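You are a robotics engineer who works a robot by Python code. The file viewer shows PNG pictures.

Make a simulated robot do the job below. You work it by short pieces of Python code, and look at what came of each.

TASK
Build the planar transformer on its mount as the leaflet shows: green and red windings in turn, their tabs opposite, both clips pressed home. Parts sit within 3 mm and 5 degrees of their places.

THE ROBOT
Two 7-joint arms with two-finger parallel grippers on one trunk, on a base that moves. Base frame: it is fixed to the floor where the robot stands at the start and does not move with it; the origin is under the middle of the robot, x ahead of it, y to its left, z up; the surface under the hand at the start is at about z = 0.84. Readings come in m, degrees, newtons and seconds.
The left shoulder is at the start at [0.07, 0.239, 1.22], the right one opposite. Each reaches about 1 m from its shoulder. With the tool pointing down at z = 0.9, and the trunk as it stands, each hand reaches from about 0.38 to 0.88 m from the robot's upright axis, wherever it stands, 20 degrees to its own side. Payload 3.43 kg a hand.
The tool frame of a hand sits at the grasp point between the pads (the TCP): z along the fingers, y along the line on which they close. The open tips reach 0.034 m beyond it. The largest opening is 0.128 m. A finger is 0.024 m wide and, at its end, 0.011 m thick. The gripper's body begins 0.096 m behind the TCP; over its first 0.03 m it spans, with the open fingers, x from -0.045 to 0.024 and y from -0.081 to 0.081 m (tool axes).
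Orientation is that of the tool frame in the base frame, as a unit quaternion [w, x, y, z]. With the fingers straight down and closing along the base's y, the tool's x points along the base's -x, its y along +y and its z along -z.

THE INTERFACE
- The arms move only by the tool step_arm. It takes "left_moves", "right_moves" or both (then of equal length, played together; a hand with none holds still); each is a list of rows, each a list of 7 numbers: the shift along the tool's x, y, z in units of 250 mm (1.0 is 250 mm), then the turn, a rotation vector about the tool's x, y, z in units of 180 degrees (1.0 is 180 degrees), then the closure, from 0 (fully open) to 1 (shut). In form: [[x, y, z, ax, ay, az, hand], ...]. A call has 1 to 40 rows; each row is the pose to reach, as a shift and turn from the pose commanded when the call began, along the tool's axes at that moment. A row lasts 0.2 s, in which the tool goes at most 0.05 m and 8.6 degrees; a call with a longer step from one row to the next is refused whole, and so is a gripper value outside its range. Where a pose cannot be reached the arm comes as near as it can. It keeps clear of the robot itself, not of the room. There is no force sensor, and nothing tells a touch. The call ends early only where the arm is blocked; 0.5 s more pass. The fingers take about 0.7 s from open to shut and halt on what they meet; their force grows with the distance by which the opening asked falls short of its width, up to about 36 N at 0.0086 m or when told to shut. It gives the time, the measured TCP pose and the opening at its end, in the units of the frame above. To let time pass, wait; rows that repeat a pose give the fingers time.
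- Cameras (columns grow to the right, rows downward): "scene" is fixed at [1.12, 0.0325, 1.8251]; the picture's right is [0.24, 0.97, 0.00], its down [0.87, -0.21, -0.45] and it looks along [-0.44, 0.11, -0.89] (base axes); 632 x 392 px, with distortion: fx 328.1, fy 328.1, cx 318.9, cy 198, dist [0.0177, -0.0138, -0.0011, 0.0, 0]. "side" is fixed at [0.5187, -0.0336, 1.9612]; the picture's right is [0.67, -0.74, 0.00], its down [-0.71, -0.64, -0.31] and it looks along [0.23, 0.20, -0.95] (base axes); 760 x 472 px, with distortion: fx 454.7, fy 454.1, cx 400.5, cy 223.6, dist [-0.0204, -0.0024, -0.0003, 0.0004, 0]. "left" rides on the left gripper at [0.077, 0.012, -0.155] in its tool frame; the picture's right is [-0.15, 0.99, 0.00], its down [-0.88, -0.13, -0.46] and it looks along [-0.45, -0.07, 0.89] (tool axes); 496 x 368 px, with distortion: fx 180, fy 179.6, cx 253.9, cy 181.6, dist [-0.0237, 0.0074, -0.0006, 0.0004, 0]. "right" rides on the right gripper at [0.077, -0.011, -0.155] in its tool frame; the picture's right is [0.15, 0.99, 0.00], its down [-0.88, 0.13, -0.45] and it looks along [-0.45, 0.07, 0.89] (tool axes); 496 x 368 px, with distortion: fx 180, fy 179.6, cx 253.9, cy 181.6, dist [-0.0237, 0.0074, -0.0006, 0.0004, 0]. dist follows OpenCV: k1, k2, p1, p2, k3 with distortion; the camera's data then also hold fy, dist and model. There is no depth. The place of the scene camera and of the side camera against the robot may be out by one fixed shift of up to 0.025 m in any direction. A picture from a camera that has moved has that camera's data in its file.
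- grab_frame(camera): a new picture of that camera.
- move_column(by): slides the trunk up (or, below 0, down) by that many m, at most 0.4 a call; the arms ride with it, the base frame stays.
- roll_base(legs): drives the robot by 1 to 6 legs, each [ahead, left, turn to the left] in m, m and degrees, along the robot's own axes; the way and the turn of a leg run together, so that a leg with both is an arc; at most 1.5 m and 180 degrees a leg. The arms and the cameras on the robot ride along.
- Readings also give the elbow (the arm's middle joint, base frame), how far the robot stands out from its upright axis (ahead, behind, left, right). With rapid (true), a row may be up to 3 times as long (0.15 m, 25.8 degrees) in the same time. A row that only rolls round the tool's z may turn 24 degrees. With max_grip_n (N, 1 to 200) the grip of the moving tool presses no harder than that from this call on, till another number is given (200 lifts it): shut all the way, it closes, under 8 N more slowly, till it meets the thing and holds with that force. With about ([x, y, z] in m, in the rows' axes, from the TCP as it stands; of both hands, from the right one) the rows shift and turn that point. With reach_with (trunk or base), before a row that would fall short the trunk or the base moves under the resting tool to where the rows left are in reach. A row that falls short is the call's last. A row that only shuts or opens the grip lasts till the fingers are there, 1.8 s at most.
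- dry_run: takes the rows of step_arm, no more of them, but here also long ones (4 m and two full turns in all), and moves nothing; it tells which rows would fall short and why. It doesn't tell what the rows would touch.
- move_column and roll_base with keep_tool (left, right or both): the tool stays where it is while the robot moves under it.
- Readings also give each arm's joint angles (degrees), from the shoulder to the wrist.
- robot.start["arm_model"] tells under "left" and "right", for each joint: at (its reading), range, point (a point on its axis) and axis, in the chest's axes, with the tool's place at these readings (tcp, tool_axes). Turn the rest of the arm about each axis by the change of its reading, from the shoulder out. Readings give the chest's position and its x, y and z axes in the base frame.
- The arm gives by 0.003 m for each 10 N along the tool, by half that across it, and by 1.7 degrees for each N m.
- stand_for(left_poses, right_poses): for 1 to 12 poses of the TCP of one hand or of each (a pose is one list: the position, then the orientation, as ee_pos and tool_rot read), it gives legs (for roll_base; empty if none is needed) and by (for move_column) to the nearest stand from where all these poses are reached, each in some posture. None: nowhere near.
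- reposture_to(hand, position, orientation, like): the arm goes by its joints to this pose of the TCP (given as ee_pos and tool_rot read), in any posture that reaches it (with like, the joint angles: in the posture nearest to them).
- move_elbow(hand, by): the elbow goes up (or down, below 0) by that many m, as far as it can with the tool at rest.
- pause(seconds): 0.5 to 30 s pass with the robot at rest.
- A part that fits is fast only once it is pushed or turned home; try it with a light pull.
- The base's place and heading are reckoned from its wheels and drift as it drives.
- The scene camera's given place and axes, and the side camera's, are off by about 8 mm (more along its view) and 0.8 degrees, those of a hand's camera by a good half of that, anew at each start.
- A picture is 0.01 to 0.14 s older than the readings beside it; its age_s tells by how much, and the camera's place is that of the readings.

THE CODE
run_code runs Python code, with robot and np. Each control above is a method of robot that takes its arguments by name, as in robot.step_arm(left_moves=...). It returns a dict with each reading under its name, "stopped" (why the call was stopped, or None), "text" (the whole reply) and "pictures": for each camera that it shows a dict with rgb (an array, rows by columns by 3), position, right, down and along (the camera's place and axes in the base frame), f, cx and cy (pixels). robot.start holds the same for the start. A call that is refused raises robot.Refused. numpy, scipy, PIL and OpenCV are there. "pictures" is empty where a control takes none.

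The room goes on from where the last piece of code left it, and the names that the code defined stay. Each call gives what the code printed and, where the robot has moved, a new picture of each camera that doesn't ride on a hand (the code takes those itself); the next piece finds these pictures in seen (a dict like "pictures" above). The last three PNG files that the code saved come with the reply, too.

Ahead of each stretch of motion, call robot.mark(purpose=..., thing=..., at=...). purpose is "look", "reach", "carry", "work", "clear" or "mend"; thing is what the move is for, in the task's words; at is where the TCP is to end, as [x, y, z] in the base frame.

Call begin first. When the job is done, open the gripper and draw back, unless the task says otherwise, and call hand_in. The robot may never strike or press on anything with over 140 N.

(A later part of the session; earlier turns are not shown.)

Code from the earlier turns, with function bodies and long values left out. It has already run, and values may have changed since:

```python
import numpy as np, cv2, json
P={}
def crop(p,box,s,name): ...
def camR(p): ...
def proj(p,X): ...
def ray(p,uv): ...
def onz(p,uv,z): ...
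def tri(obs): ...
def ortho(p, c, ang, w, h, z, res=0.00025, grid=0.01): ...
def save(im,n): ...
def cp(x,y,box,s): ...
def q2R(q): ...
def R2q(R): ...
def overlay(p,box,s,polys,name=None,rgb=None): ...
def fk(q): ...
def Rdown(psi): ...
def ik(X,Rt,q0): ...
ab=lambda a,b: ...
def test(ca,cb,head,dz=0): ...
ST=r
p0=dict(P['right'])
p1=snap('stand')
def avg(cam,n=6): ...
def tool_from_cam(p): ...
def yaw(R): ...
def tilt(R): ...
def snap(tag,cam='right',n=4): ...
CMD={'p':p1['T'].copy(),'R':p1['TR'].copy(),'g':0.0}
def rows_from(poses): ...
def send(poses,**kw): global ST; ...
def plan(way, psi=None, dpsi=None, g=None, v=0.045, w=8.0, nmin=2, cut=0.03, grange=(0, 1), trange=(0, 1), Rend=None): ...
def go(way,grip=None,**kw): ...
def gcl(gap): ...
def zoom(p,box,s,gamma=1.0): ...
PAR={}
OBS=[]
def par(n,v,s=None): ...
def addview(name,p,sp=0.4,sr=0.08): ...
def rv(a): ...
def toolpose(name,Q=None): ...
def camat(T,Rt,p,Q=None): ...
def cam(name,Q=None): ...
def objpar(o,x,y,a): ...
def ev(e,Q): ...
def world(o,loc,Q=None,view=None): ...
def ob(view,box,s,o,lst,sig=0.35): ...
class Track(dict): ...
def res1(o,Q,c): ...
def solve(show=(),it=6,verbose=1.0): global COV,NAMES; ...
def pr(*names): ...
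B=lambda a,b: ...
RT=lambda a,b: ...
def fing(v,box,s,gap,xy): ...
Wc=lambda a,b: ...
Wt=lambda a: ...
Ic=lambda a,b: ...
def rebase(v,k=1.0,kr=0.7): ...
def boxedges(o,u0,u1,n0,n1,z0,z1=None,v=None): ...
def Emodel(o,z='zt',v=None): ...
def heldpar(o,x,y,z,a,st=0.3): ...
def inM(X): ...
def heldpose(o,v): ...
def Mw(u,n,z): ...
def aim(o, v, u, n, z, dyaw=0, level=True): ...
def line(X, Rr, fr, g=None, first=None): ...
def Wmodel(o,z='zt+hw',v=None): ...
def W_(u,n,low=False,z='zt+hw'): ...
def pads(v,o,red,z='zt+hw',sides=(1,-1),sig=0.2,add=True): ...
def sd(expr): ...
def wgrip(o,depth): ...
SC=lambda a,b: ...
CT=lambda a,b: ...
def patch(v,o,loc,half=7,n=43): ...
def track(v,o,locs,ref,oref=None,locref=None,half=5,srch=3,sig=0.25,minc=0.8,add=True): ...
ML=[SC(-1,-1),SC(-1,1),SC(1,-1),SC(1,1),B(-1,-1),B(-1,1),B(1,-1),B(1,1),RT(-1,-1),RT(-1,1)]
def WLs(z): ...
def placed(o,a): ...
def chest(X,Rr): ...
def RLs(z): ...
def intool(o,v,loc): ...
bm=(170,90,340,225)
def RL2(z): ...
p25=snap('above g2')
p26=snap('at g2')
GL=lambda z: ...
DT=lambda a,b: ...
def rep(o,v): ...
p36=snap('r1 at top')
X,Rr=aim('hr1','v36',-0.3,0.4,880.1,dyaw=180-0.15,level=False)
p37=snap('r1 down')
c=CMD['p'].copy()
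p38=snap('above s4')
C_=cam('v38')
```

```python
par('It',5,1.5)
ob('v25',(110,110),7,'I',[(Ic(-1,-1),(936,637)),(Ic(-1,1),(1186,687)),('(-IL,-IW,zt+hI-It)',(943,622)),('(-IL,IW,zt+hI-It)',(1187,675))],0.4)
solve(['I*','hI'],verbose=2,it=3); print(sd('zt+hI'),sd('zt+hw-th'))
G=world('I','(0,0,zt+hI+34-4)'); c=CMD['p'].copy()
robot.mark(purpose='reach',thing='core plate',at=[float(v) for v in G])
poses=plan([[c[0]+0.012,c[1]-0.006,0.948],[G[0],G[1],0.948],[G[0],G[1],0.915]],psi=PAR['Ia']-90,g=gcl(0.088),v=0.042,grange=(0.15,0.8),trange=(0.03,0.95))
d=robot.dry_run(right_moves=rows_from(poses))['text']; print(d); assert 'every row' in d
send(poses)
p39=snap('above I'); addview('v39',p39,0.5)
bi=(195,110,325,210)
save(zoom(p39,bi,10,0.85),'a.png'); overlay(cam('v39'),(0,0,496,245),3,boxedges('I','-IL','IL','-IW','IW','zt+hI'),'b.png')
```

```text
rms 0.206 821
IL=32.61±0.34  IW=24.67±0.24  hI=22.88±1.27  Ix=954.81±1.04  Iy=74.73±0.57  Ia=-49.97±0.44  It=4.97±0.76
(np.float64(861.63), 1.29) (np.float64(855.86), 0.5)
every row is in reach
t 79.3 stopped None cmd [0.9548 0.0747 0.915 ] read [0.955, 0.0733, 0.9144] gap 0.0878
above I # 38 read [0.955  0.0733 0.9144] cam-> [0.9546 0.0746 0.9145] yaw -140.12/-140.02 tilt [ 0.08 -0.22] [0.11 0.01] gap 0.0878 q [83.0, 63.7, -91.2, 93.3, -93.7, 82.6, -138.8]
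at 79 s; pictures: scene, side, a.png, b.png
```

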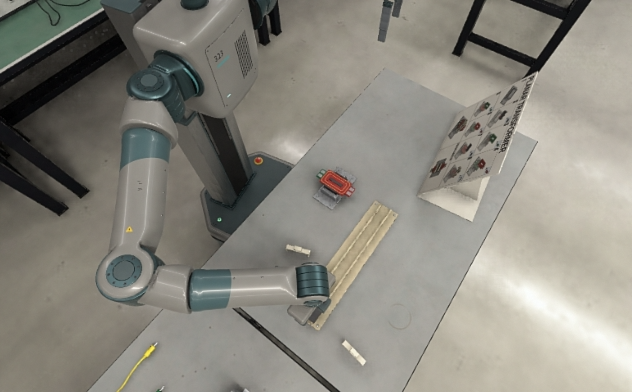

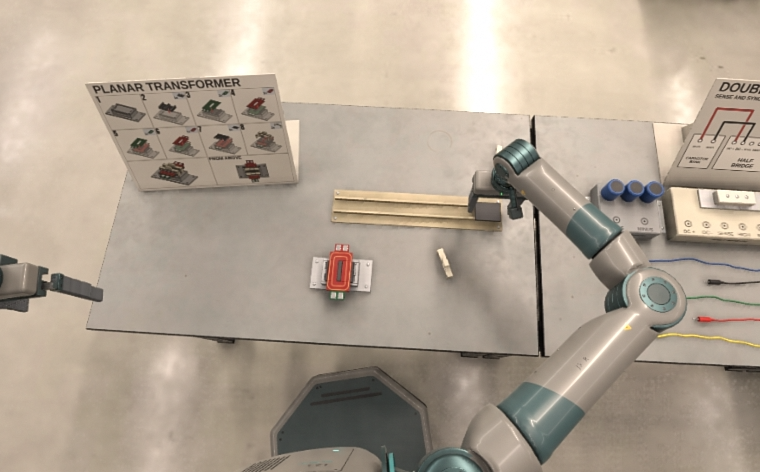

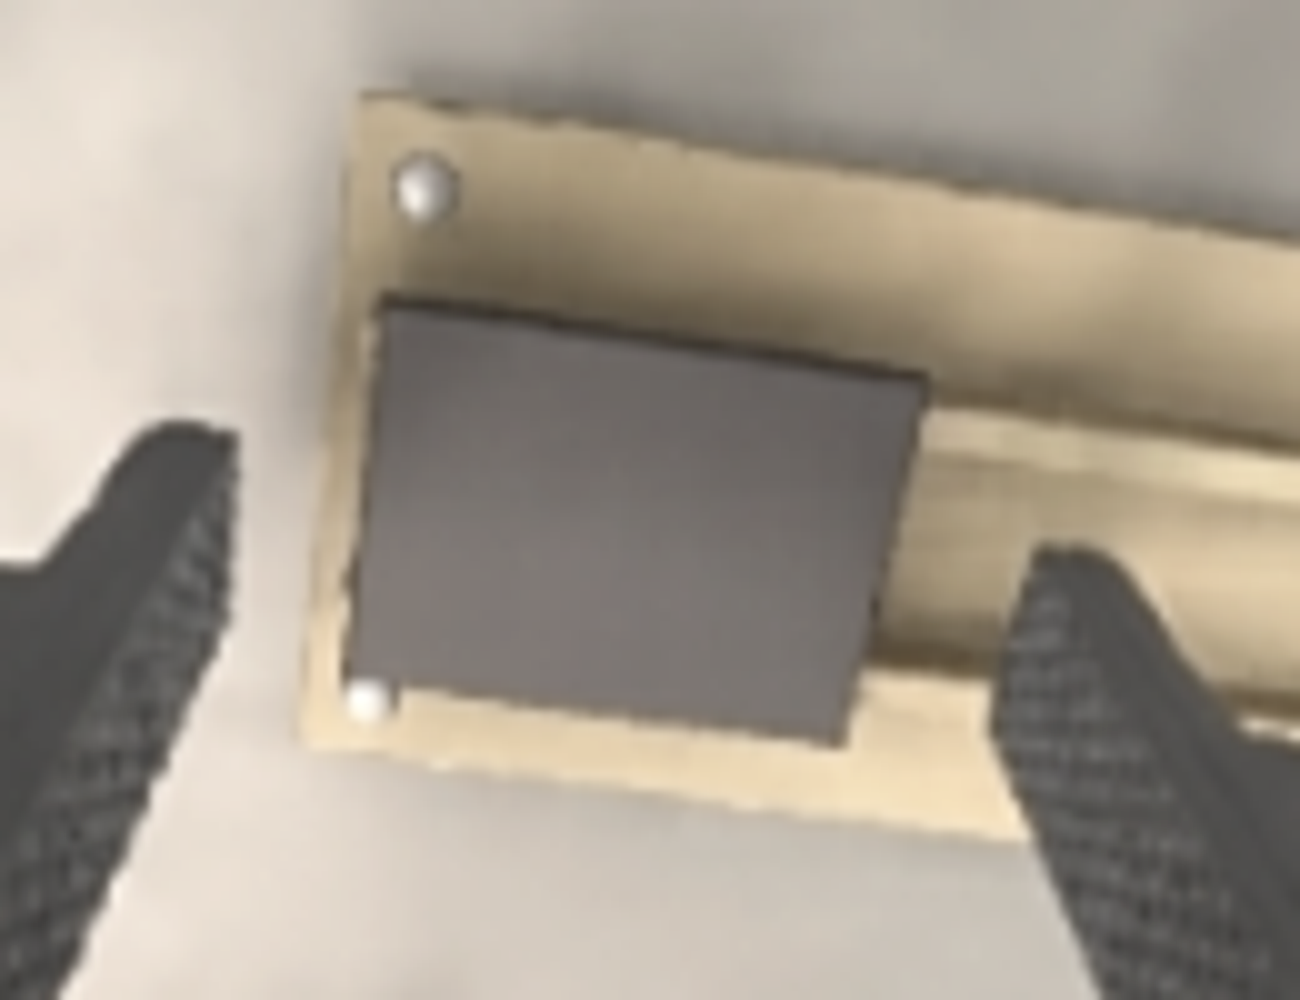

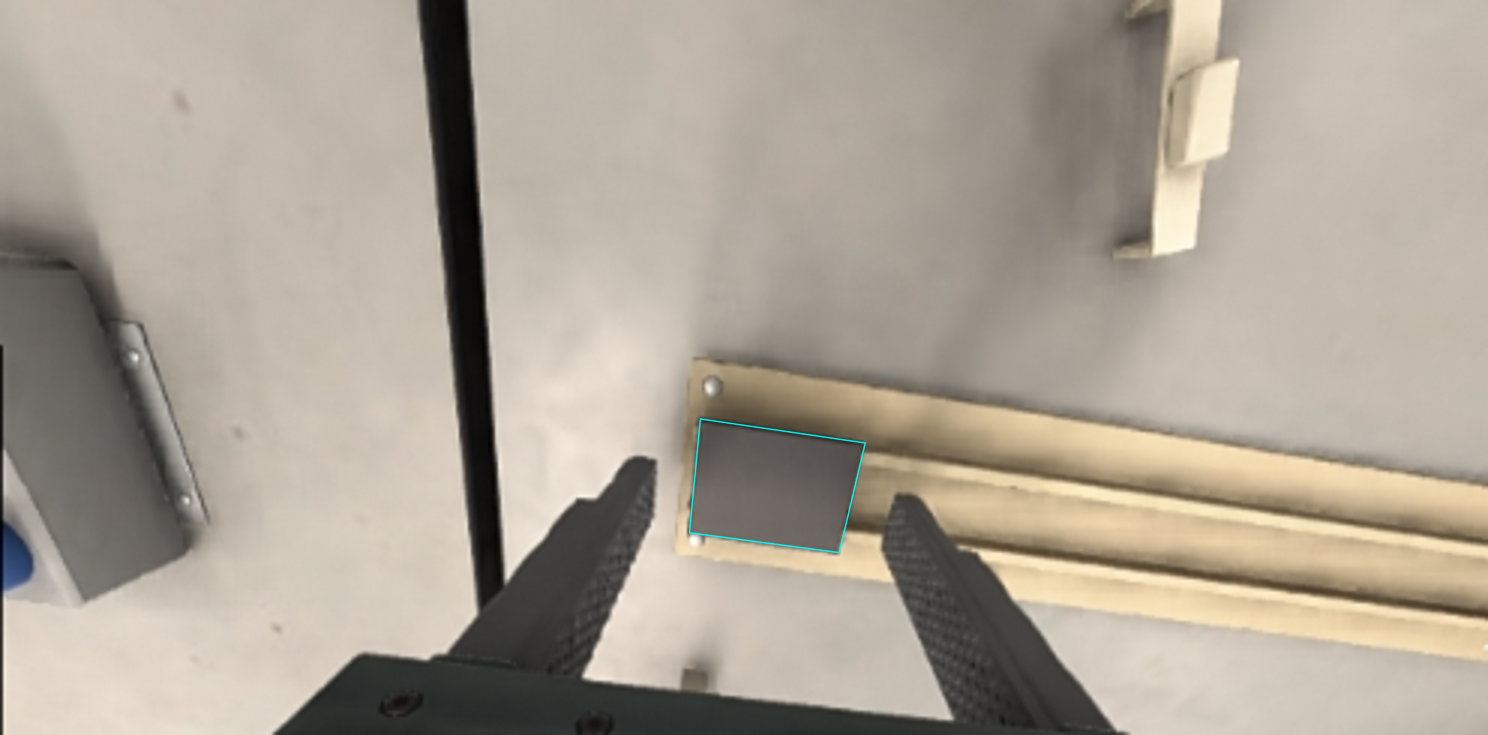

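```python
for o in OBS:
    if 'zt+hI-It' in str(o['loc']): o['loc']=o['loc'].replace('zt+hI-It','zt+hw-th')
ob('v39',(195,110),10,'I',[(Ic(1,-1),(383,308)),(Ic(-1,-1),(931,385)),(Ic(-1,1),(845,748)),(Ic(1,1),(346,680)),('(IL,-IW,zt+hw-th)',(386,293)),('(-IL,-IW,zt+hw-th)',(927,370))],0.3)
solve(['I*','hI'],verbose=1.5,it=3); print(sd('zt+hI'),sd('hI-hw+th'))
rebase('v39',1.0,0.5)
X=world('I','(0,0,zt+hw-th+34+1.0)'); Rr=Rdown(PAR['Ia']-90)
send(line(X,Rr,[0.25,0.6,0.88,1]))
p40=snap('at I'); addview('v40',p40,0.5)
ILs=[Ic(1,-1),Ic(-1,-1),Ic(-1,1),Ic(1,1)]
track('v40','I',ILs,'v39',sig=0.2)
solve(['v40_t*'],verbose=2,it=3); print('top in tool',intool('I','v40','(0,0,zt+hI)'),'bottom',intool('I','v40','(0,0,zt+hw-th)'))
overlay(cam('v40'),(195,120,325,220),8,boxedges('I','-IL','IL','-IW','IW','zt+hI'),'a.png')
save(zoom(p39,(360,0,425,95),12),'b.png')
save(np.vstack([zoom(p25,(112,102,202,142),14),zoom(p26,(97,92,197,137),14)[:,:1260]]),'c.png')
```

```text
rms 0.206 827
IL=32.69±0.15  IW=24.60±0.15  hI=22.61±0.66  Ix=955.28±0.38  Iy=74.78±0.30  Ia=-49.88±0.20  It=5.00±1.50
(np.float64(861.37), 0.67) (np.float64(5.47), 0.48)
rebase [-0.27 -1.29 -0.73] [-0.12 -0.09 -0.09]
t 80.6 stopped None cmd [0.9553 0.0748 0.8909] read [0.9554, 0.0771, 0.891] gap 0.0878
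at I # 39 read [0.9554 0.0771 0.891 ] cam-> [0.9558 0.0765 0.8901] yaw -139.76/-139.61 tilt [0.07 0.15] [0.05 0.16] gap 0.0878 q [80.8, 63.0, -91.6, 92.1, -94.6, 80.1, -139.5]
track v40 I [('x', 0.78), (-0.58, 0.57, 0.94), (-0.62, 0.82, 0.93), (-1.1, 0.69, 0.89)]
rms 0.206 830
v40_tx=-0.04±0.29  v40_ty=-0.65±0.32  v40_tz=-0.02±0.43
top in tool [ 1.04 -0.63 28.97] bottom [ 1.05 -0.64 34.59]
at 81 s; pictures: scene, side, a.png, b.png, c.png
```

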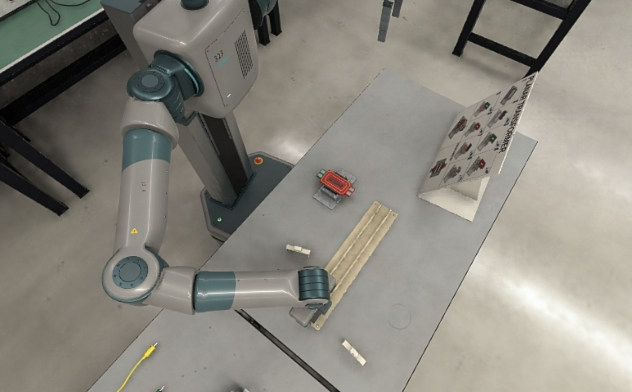

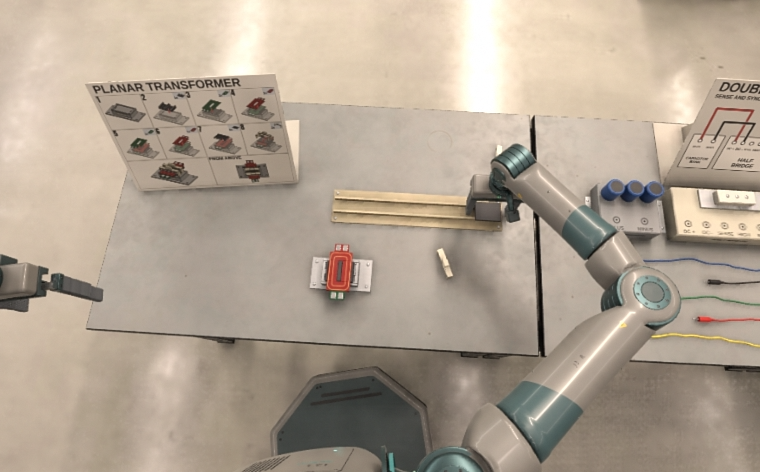

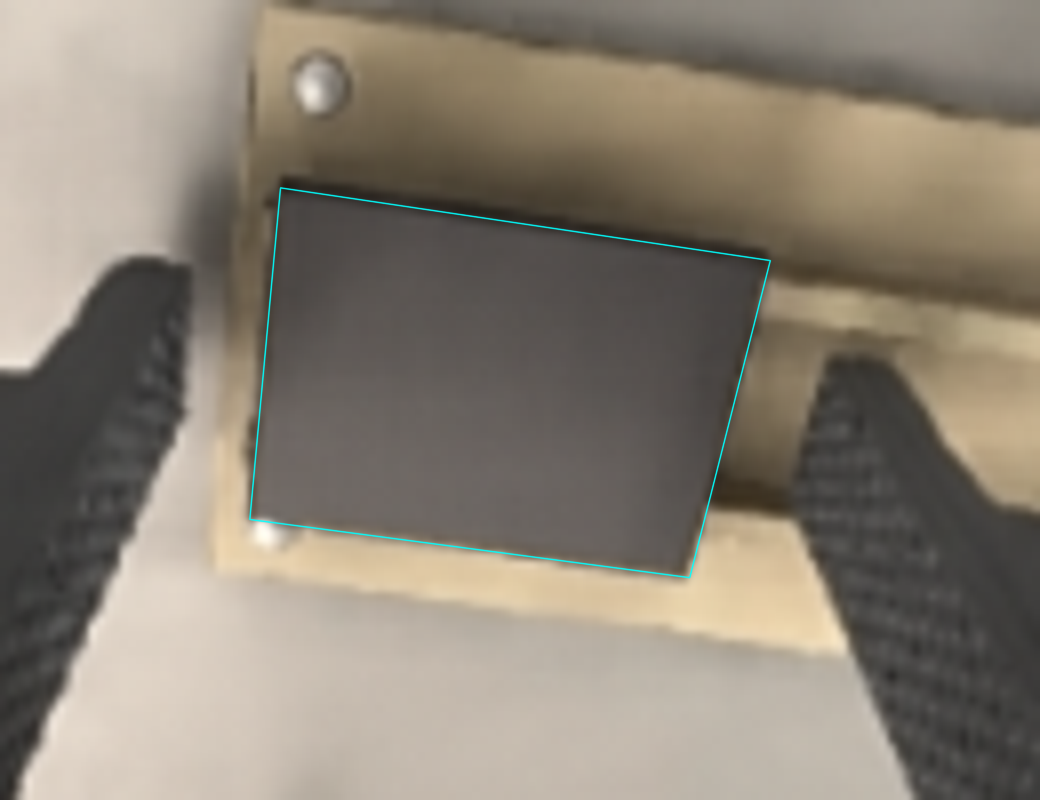

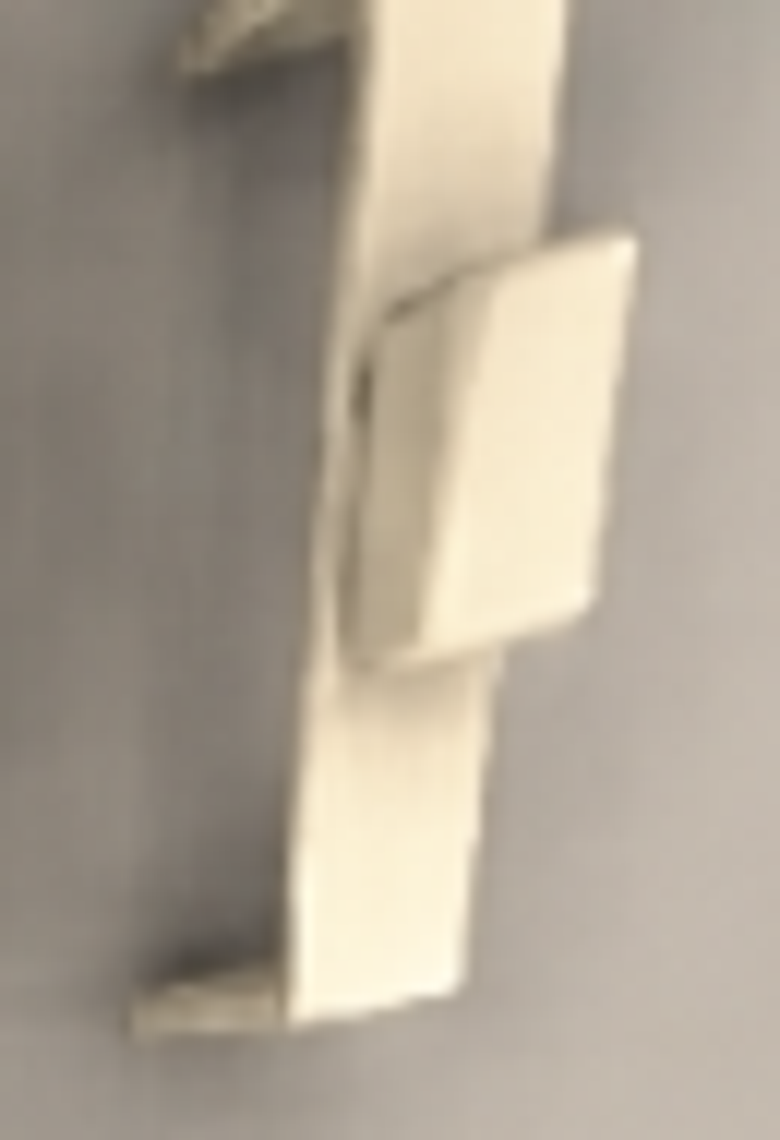

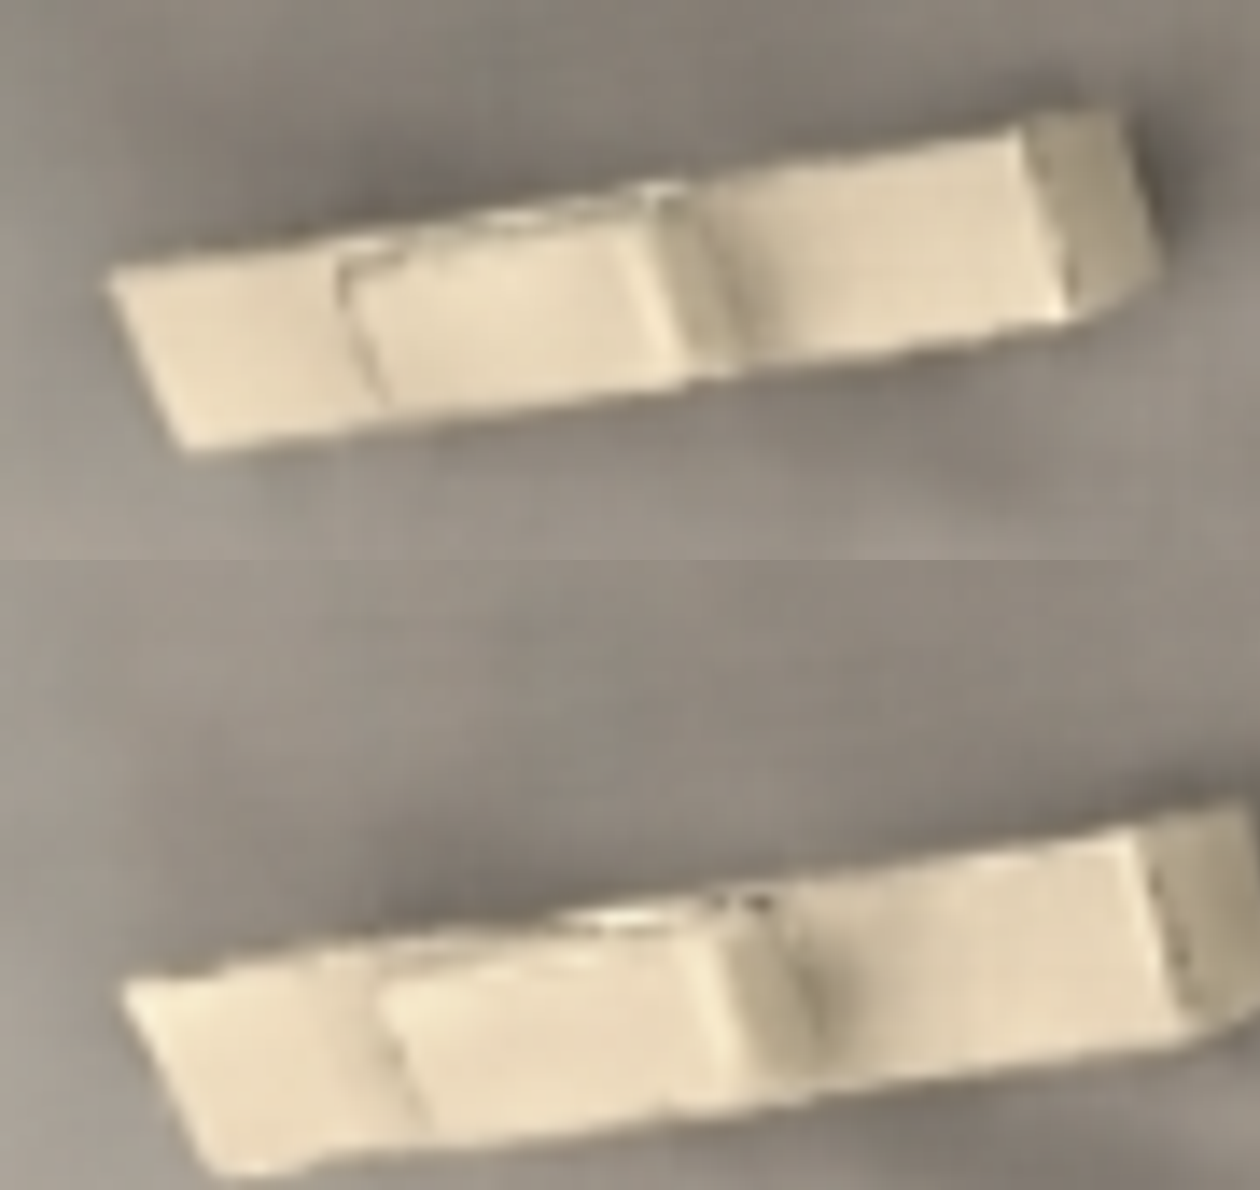

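```python
X=CMD['p']+CMD['R']@np.array([0.0008,-0.0005,-0.0006])
send([(X,CMD['R'],gcl(0.078)),(X,CMD['R'],1.0)],max_grip_n=15)
p41=snap('I gripped'); addview('v41',p41,0.5)
assert 0.062<p41['gap']<0.068
heldpar('hI_',0.2,0,-29.5,90,0.3); objpar('Ib',PAR['Ix']/1000,PAR['Iy']/1000,PAR['Ia'])
IH=['(%d*IL,%d*IW,0)'%ab_ for ab_ in [(1,-1),(-1,-1),(-1,1),(1,1)]]
solve([],verbose=2,it=1)
track('v41','hI_',IH,'v40','I',ILs,sig=0.25,minc=0.7); track('v41','Ib',ILs,'v40','I',sig=0.25,minc=0.7)
solve(['hI_*'],verbose=2,it=3)
T=Mw(0,0.4,PAR['zc']+5.5+6+29.5)
robot.mark(purpose='carry',thing='core plate',at=[T[0],T[1],0.9145])
c=CMD['p'].copy()
go([[c[0],c[1],0.945],[T[0],T[1],0.948],T],psi=PAR['Ma']-90,v=0.042,cut=0.03)
p42=snap('I above'); addview('v42',p42,0.5)
track('v42','M',[SC(1,-1),SC(-1,-1),B(1,-1),B(-1,-1),RT(1,-1),RT(-1,-1)],'v7')
solve(['hI_*','v42_t*'],verbose=2,it=3); rep('hI_','v42')
save(zoom(p42,(180,100,340,225),10,0.85),'a.png')
```

```text
t 82.2 stopped None cmd [0.955  0.0739 0.8915] read [0.956, 0.0739, 0.8927] gap 0.0658
I gripped # 40 read [0.956  0.0739 0.8927] cam-> [0.9557 0.0746 0.8921] yaw -139.65/-139.69 tilt [-0.11 -0.04] [-0.18 -0.07] gap 0.0658 q [80.9, 63.1, -91.5, 92.1, -94.4, 80.4, -139.7]
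rms 0.206 830

track v41 hI_ [('x', 0.68), (0.03, 0.07, 0.94), (-0.16, -0.38, 0.91), (-0.63, 0.15, 0.77)]
track v41 Ib [('x', 0.68), (0.77, 0.09, 0.94), (0.47, -0.05, 0.91), (0.43, 0.66, 0.77)]
rms 0.205 836
hI_x=-0.37±0.47  hI_y=-0.38±0.24  hI_z=-30.69±1.09  hI_a=90.34±0.29  hI_tx=0.03±0.29  hI_ty=-0.02±0.30
t 85.7 stopped None cmd [0.5873 0.2372 0.9205] read [0.5874, 0.2374, 0.9223] gap 0.0658
I above # 41 read [0.5874 0.2374 0.9223] cam-> [0.587  0.2374 0.9216] yaw -139.87/-139.86 tilt [-0.15  0.07] [-0.22  0.09] gap 0.0658 q [83.4, 29.3, -92.1, 119.0, -97.9, 87.9, -79.1]
track v42 M [(-0.08, -0.55, 0.91), (0.34, -0.61, 0.89), (0.29, -0.59, 0.93), (0.64, -0.52, 0.94), (0.07, -0.72, 0.95), (0.27, -0.58, 0.9)]
rms 0.205 842
hI_x=-0.40±0.47  hI_y=-0.38±0.24  hI_z=-30.71±1.09  hI_a=90.35±0.29  hI_tx=0.03±0.29  hI_ty=-0.02±0.30  v42_tx=0.23±0.20  v42_ty=0.42±0.21  v42_tz=0.34±0.35
held in mount frame [ -0.92   1.26 891.57] yaw 0.73 tilt [ 0.18 -0.06] | core [-0.24  0.41] -0.13 top 879.46
at 86 s; pictures: scene, side, a.png
```

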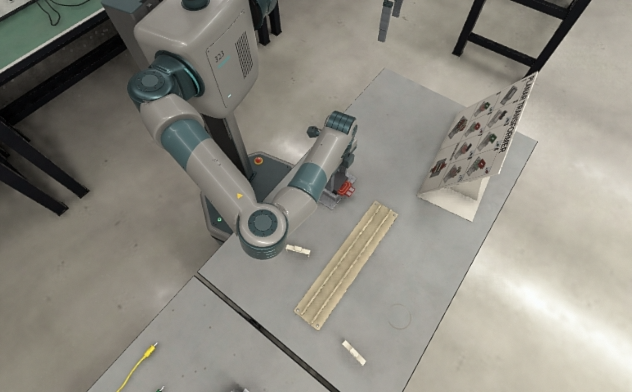

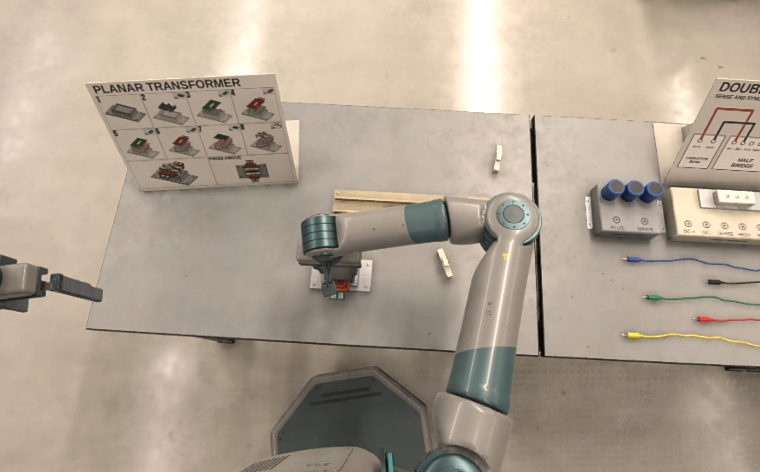

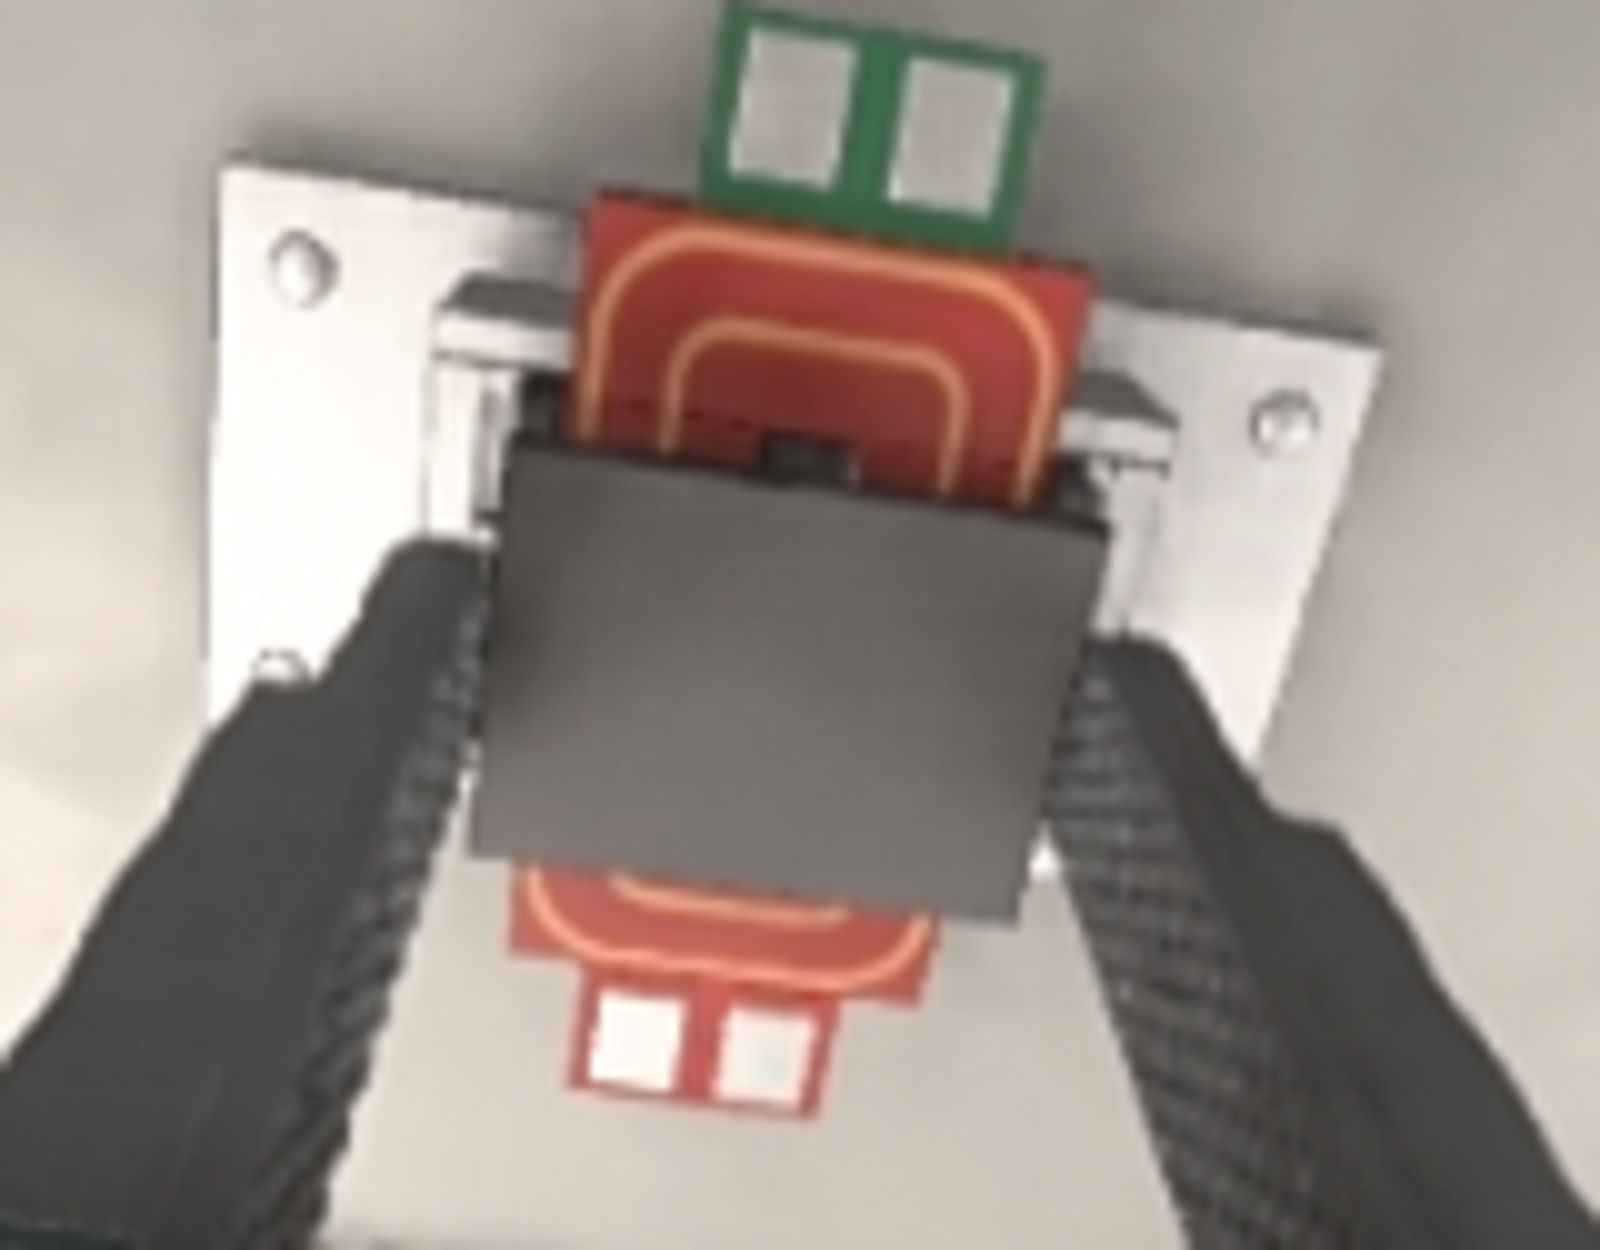

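```python
ob('v42',(180,100),10,'hI_',list(zip(IH,[(509,449),(1109,539),(1016,925),(469,856)]))+[('(IL,-IW,-(hI-hw+th))',(513,432)),('(-IL,-IW,-(hI-hw+th))',(1104,520))],0.3)
objpar('D2',PAR['Dx']/1000,PAR['Dy']/1000,PAR['Da'])
ob('v38',(180,85),9,'D2',[(DT('-Ec','-EW'),(450,640)),(DT('-Ec','EW'),(810,689)),(DT('Ec','-EW'),(443,700)),(DT('Ec','EW'),(798,745)),(DT('EL','-EW'),(425,876)),(DT('EL','EW'),(762,921))],0.35)
ob('v42',(180,100),10,'D2',[('(EL,-EW,zt+hr)',(523,373)),('(-EL,-EW,zt+hr)',(1087,452)),(DT('Ec','-EW'),(770,441)),(DT('-Ec','-EW'),(850,453))],0.45)
track('v42','s4',RL2('z4')[:10],'v38',sig=0.2)
solve(['hI_*','z4','zc','v42_t*'],verbose=1.5,it=3); rep('hI_','v42'); print(inM(world('D2',(0,0,0))),PAR['D2a']-PAR['Ma'],sd('zc-z4'))
```

```text
track v42 s4 [('x', 0.66), ('x', 0.65), (-0.19, 0.58, 0.84), (-0.1, 0.59, 0.85), (-0.08, 0.11, 0.94), (-0.06, 0.18, 0.96), ('x', 0.64), ('x', 0.57), (-0.12, 0.08, 0.94), (-0.07, 0.16, 0.94)]
rms 0.207 864
zc=879.47±0.51  z4=878.70±0.54  hI_x=-0.65±0.33  hI_y=-0.29±0.15  hI_z=-30.94±0.87  hI_a=90.20±0.18  hI_tx=0.02±0.28  hI_ty=-0.04±0.28  v42_tx=0.27±0.18  v42_ty=0.44±0.20  v42_tz=0.47±0.31
held in mount frame [-8.2000e-01  1.5600e+00  8.9148e+02] yaw 0.57 tilt [ 0.19 -0.06] | core [-0.25  0.4 ] -0.13 top 879.47
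[-0.43810271 -0.08298696  0.        ] 0.3883033842193342 (np.float64(0.77), 0.35)
at 86 s; pictures: none, as the robot has not moved
```

```python
X,Rr=aim('hI_','v42',-0.35,0.05,PAR['zc']+5.5+0.8,dyaw=0.15,level=False)
send(line(X,Rr,[0.3,0.7,1]))
p43=snap('I down'); addview('v43',p43,0.5)
MF=[SC(1,-1),SC(-1,-1),B(1,-1),B(-1,-1),RT(1,-1),RT(-1,-1)]
track('v43','M',MF,'v42'); track('v43','s4',[RL2('z4')[i] for i in (0,1,2,3,4,5,10,11,12,13)],'v42',sig=0.25); track('v43','hI_',IH,'v42',minc=0.7)
solve(['v43_t*'],verbose=1.5,it=3); rep('hI_','v43')
save(zoom(p43,(180,100,340,225),8,0.7),'a.png')
```

```text
t 86.8 stopped None cmd [0.5864 0.2359 0.9148] read [0.585, 0.2358, 0.9176] gap 0.0658
I down # 42 read [0.585  0.2358 0.9176] cam-> [0.5873 0.2355 0.9169] yaw -140.38/-140.37 tilt [-0.15  0.07] [-0.16  0.01] gap 0.0658 q [82.8, 29.3, -92.4, 119.0, -98.5, 87.7, -78.5]
track v43 M [(1.06, -0.52, 0.89), (0.49, -0.71, 0.89), (0.62, -0.62, 0.93), (0.99, -0.56, 0.91), (0.97, -0.31, 0.96), (0.72, -0.6, 0.89)]
track v43 s4 [('x', 0.78), (-0.68, -0.34, 0.88), (-0.79, 0.2, 0.98), (-0.84, 0.1, 0.95), (-0.81, 0.55, 0.98), (-0.76, 0.49, 0.99), (-0.67, 0.84, 0.8), (-0.98, 0.5, 0.93), (-0.74, 0.16, 0.96), (-0.72, 0.06, 0.98)]
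track v43 hI_ [(0.22, 0.97, 0.77), (0.22, -0.53, 0.71), (0.14, -0.1, 0.8), (0.02, 0.05, 0.97)]
rms 0.207 883
v43_tx=-0.04±0.17  v43_ty=0.89±0.18  v43_tz=-0.33±0.28
held in mount frame [-6.5000e-01 -2.3000e-01  8.8587e+02] yaw 0.23 tilt [0.22 0.04] | core [-0.25  0.41] -0.13 top 879.44
at 87 s; pictures: scene, side, a.png
```

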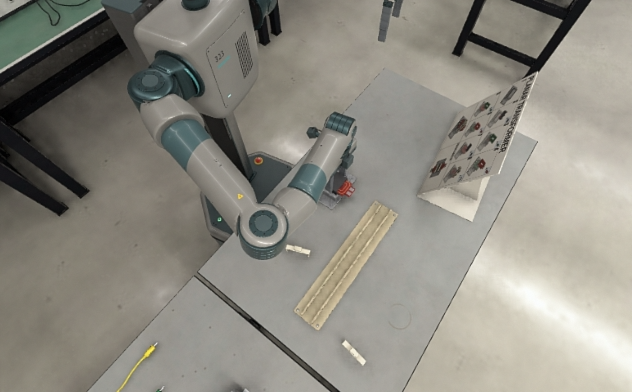

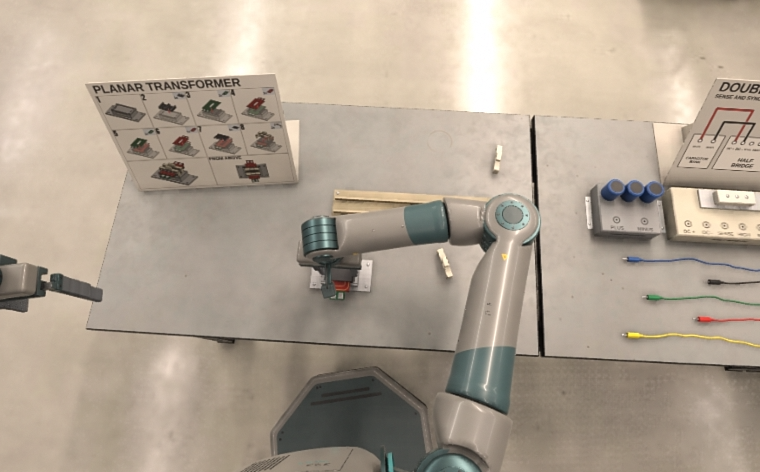

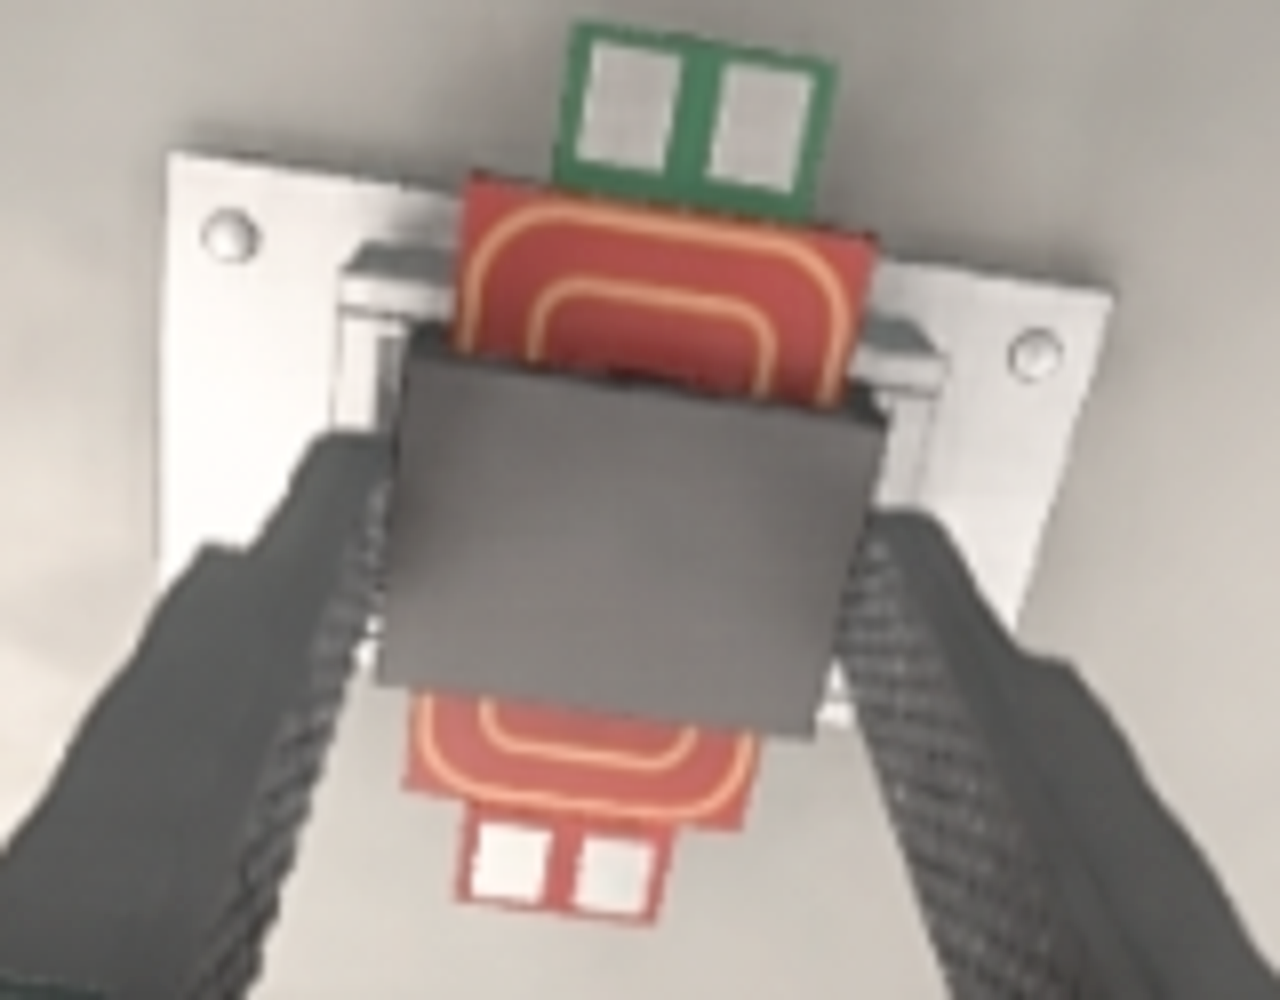

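```python
X,Rr=aim('hI_','v43',-0.35,0.05,PAR['zc']+5.5-0.5,dyaw=0.15,level=False)
send([(X,Rr,1.0)])
robot.mark(purpose='clear',thing='core plate',at=[X[0],X[1],0.945])
send([(X,Rr,gcl(0.08))])
p44=snap('I released'); addview('v44',p44,0.5)
track('v44','M',MF,'v43'); track('v44','s4',[RL2('z4')[i] for i in (0,1,2,3,4,5,10,11,12,13)],'v42',sig=0.25)
objpar('P',PAR['D2x']/1000,PAR['D2y']/1000,PAR['D2a']); par('zp',885,2); solve([],verbose=2,it=2)
PL=[s.replace(',0)',',zp)') for s in IH]
track('v44','P',PL,'v43','hI_',IH,minc=0.65)
save(zoom(p44,(180,100,340,225),10,0.7),'a.png')
```

```text
t 87.1 stopped None cmd [0.5869 0.2358 0.9134] read [0.5849, 0.2358, 0.9176] gap 0.0658
t 88.3 stopped None cmd [0.5869 0.2358 0.9134] read [0.5855, 0.2367, 0.9159] gap 0.0795
I released # 43 read [0.5855 0.2367 0.9159] cam-> [0.5857 0.2363 0.9151] yaw -140.74/-140.64 tilt [-0.01  0.36] [-0.05  0.11] gap 0.0795 q [82.7, 29.3, -92.5, 119.2, -98.9, 87.6, -78.0]
track v44 M [(-0.64, 0.2, 0.94), (-0.41, 0.35, 0.89), (-0.35, 0.27, 0.94), (-0.36, 0.27, 0.95), (-0.78, 0.04, 0.92), (-0.39, 0.22, 0.95)]
track v44 s4 [('x', 0.72), ('x', 0.73), (0.45, -0.32, 0.98), (0.49, -0.24, 0.97), (0.39, -0.13, 0.97), (0.55, -0.18, 0.98), (1.02, 0.36, 0.82), (0.34, -0.26, 0.95), (0.46, -0.22, 0.97), (0.4, -0.6, 0.97)]
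rms 0.206 897

track v44 P [(-0.16, -0.05, 0.8), (-0.71, 0.09, 0.94), (-0.55, 0.33, 0.93), (-0.27, 0.23, 0.66)]
at 88 s; pictures: scene, side, a.png
```

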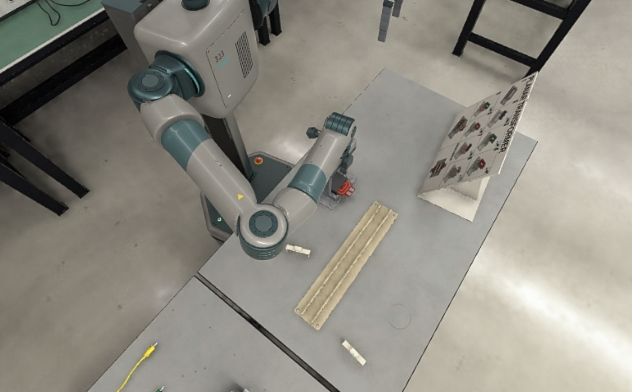

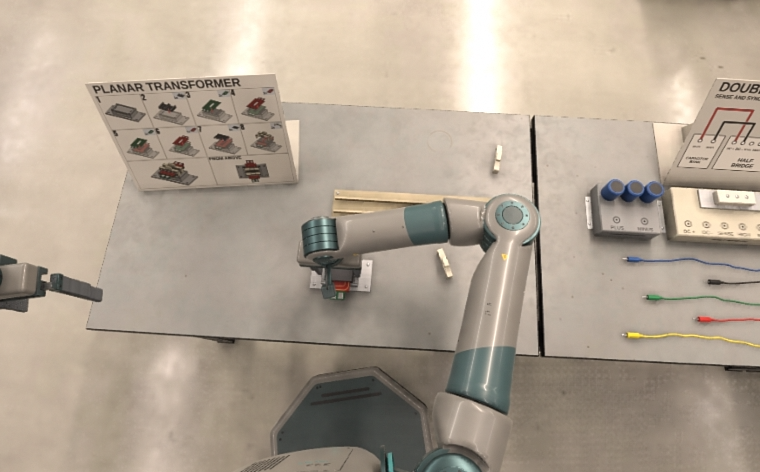

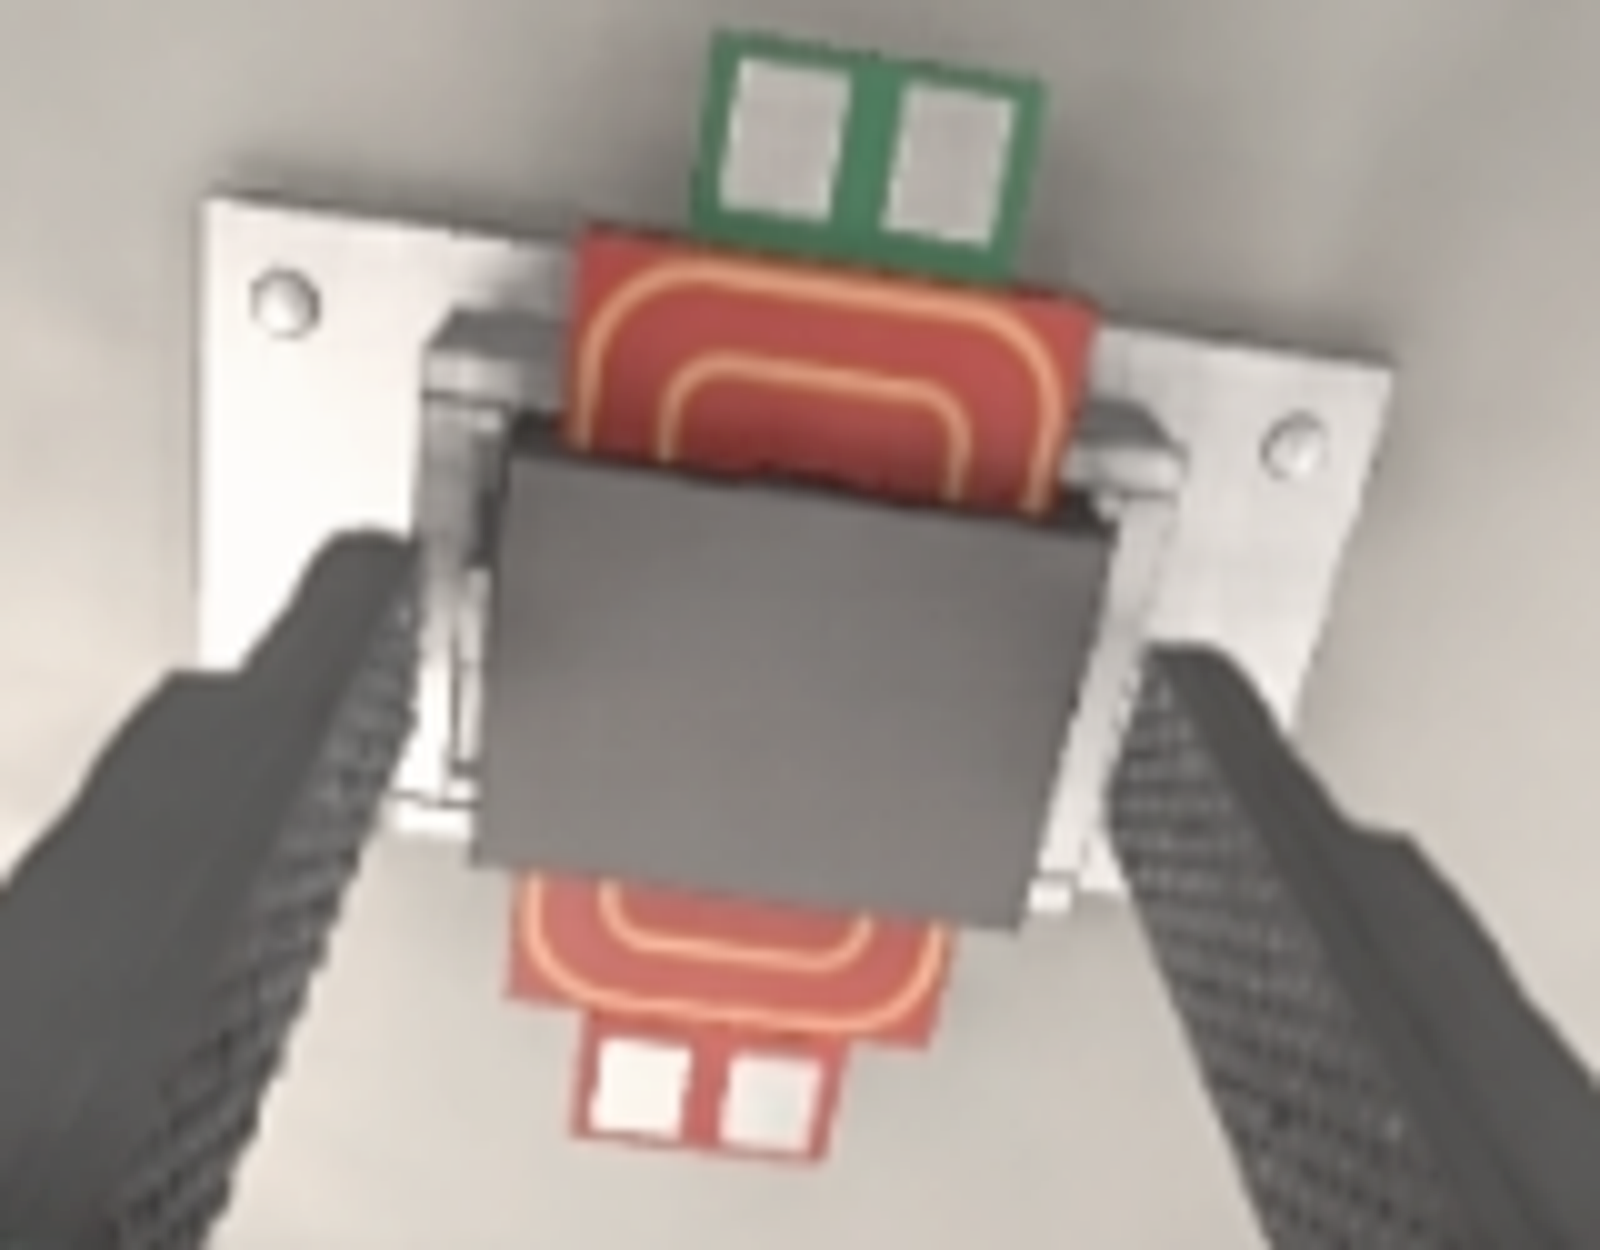

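```python
for n,v in dict(KL=36,KW=6.5,KH=20,BL=11,BW=5.5,BH=30,FL=36).items(): par(n,v,6)
objpar('k1',.78,.06,57); objpar('k2',1.1,.15,34)
KB=lambda a,b,z='zt':'(%d*KL,%d*KW,%s+KH)'%(a,b,z); KT=lambda a,b,z='zt':'(%d*BL,%d*BW,%s+BH)'%(a,b,z); KN=lambda a,b,z='zt':'(%d*BL,%d*BW,%s+KH)'%(a,b,z); KF=lambda a,b,z='zt':'(%d*FL,%d*KW,%s)'%(a,b,z)
ob('v2',(85,35),10,'k1',[(KB(-1,-1),(277,852)),(KB(-1,1),(350,828)),(KB(1,-1),(524,1302)),(KB(1,1),(594,1286)),(KT(-1,-1),(325,1027)),(KT(-1,1),(388,1017)),(KT(1,-1),(404,1173)),(KT(1,1),(455,1163)),(KN(-1,1),(428,1003)),(KN(1,1),(503,1143)),(KF(-1,1),(455,822)),(KF(1,1),(678,1230))],0.5)
ob('v39',(360,0),12,'k1',[(KB(1,-1),(289,1025)),(KB(1,1),(463,989)),(KF(1,-1),(130,1035)),(KF(-1,-1),(181,70)),(KT(-1,-1),(497,280)),(KT(-1,1),(640,234)),(KT(1,-1),(418,655)),(KT(1,1),(592,606)),(KN(-1,-1),(378,325)),(KN(1,-1),(345,670))],0.5)
ob('v25',(112,102),14,'k1',[(KB(-1,1),(107,272)),(KB(-1,-1),(184,455)),(KB(1,1),(1019,130)),(KB(1,-1),(1066,316)),(KF(1,1),(1120,106)),(KF(1,-1),(1162,270)),(KT(-1,1),(343,270)),(KT(-1,-1),(392,415)),(KT(1,1),(645,222)),(KT(1,-1),(688,380)),(KN(1,-1),(745,360))],0.4)
ob('v26',(97,92),14,'k1',[(KB(-1,1),(120,425)),(KB(-1,-1),(220,620)),(KB(1,1),(1135,267)),(KB(1,-1),(1182,472)),(KF(1,1),(1245,243)),(KT(-1,1),(380,430)),(KT(-1,-1),(432,585)),(KT(1,1),(712,372)),(KT(1,-1),(755,545))],0.4)
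ob('v3',(180,100),9,'k1',[(KB(-1,-1),(433,895)),(KB(-1,1),(520,890)),(KF(-1,-1),(449,822)),(KF(-1,1),(527,812))],0.4)
ob('v1',(60,0),7,'k2',[(KB(-1,-1),(126,994)),(KB(-1,1),(168,1008)),(KB(1,-1),(119,1152)),(KB(1,1),(156,1165)),(KT(-1,-1),(103,1064)),(KT(1,-1),(99,1110)),(KF(-1,1),(215,993)),(KF(1,1),(205,1142))],0.5)
ob('v39',(0,0),3,'k2',[(KF(-1,-1),(682,669)),(KF(-1,1),(707,672))],0.6)
solve(['KL','KW','KH','BL','BW','BH','FL','k1*','k2*','zp','zc','P*','hf','hr','Ln','N1','N2','zt'],verbose=1.1,it=6); print(inM(world('P',(0,0,0))),PAR['Pa']-PAR['Ma'])
def Kmodel(o,z='zt',v=None): return boxedges(o,'-KL','KL','-KW','KW',z+'+KH',v=v)+boxedges(o,'-BL','BL','-BW','BW',z+'+BH',v=v)+[[world(o,KF(a,-1,z),view=v),world(o,KF(a,1,z),view=v)] for a in(-1,1)]
save(np.hstack([overlay(cam('v39'),(360,0,425,95),9,Kmodel('k1')),zoom(p40,(375,0,440,95),9,0.8)]),'a.png')
save(np.hstack([zoom(p1,(120,22,160,82),14),zoom(p1,(60,125,100,185),14),zoom(P['right'],(268,175,304,211),23)[:828].repeat(1,0)[:840] if False else zoom(p0,(262,165,302,225),14)]),'b.png')
```

```text
rms 0.231 957
  out v1 g1 (-1*TW,-TL,zt+hw) [-0.02  1.54]
  out v4 E (-Ec,EW,zt+EF) [-1.39 -0.33]
  out v17 M (1*Su,1*Sn,zt+hb+Sh) [-1.28  0.08]
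  out v39 k1 (1*BL,-1*BW,zt+BH) [ 2.25 -0.28]
zt=838.76±0.55  hr=28.85±0.37  hf=25.16±0.44  Pu=8.46±0.03  Pn=57.87±0.05  Ln=37.61±0.20  N1=5.99±0.24  N2=21.96±0.25  zc=879.42±0.50  Px=586.31±0.29  Py=237.23±0.32  Pa=-49.93±0.22  zp=885.89±0.89  KL=36.34±0.13  KW=6.78±0.10  KH=25.04±0.34  BL=11.21±0.10  BW=5.14±0.10  BH=36.14±0.35  FL=35.76±0.19  k1x=779.01±0.21  k1y=67.03±0.19  k1a=61.70±0.16  k2x=1090.97±0.66  k2y=151.49±0.52  k2a=33.18±0.70
[-0.71823148 -0.33551666  0.        ] 0.2908022829538268
at 88 s; pictures: a.png, b.png
```

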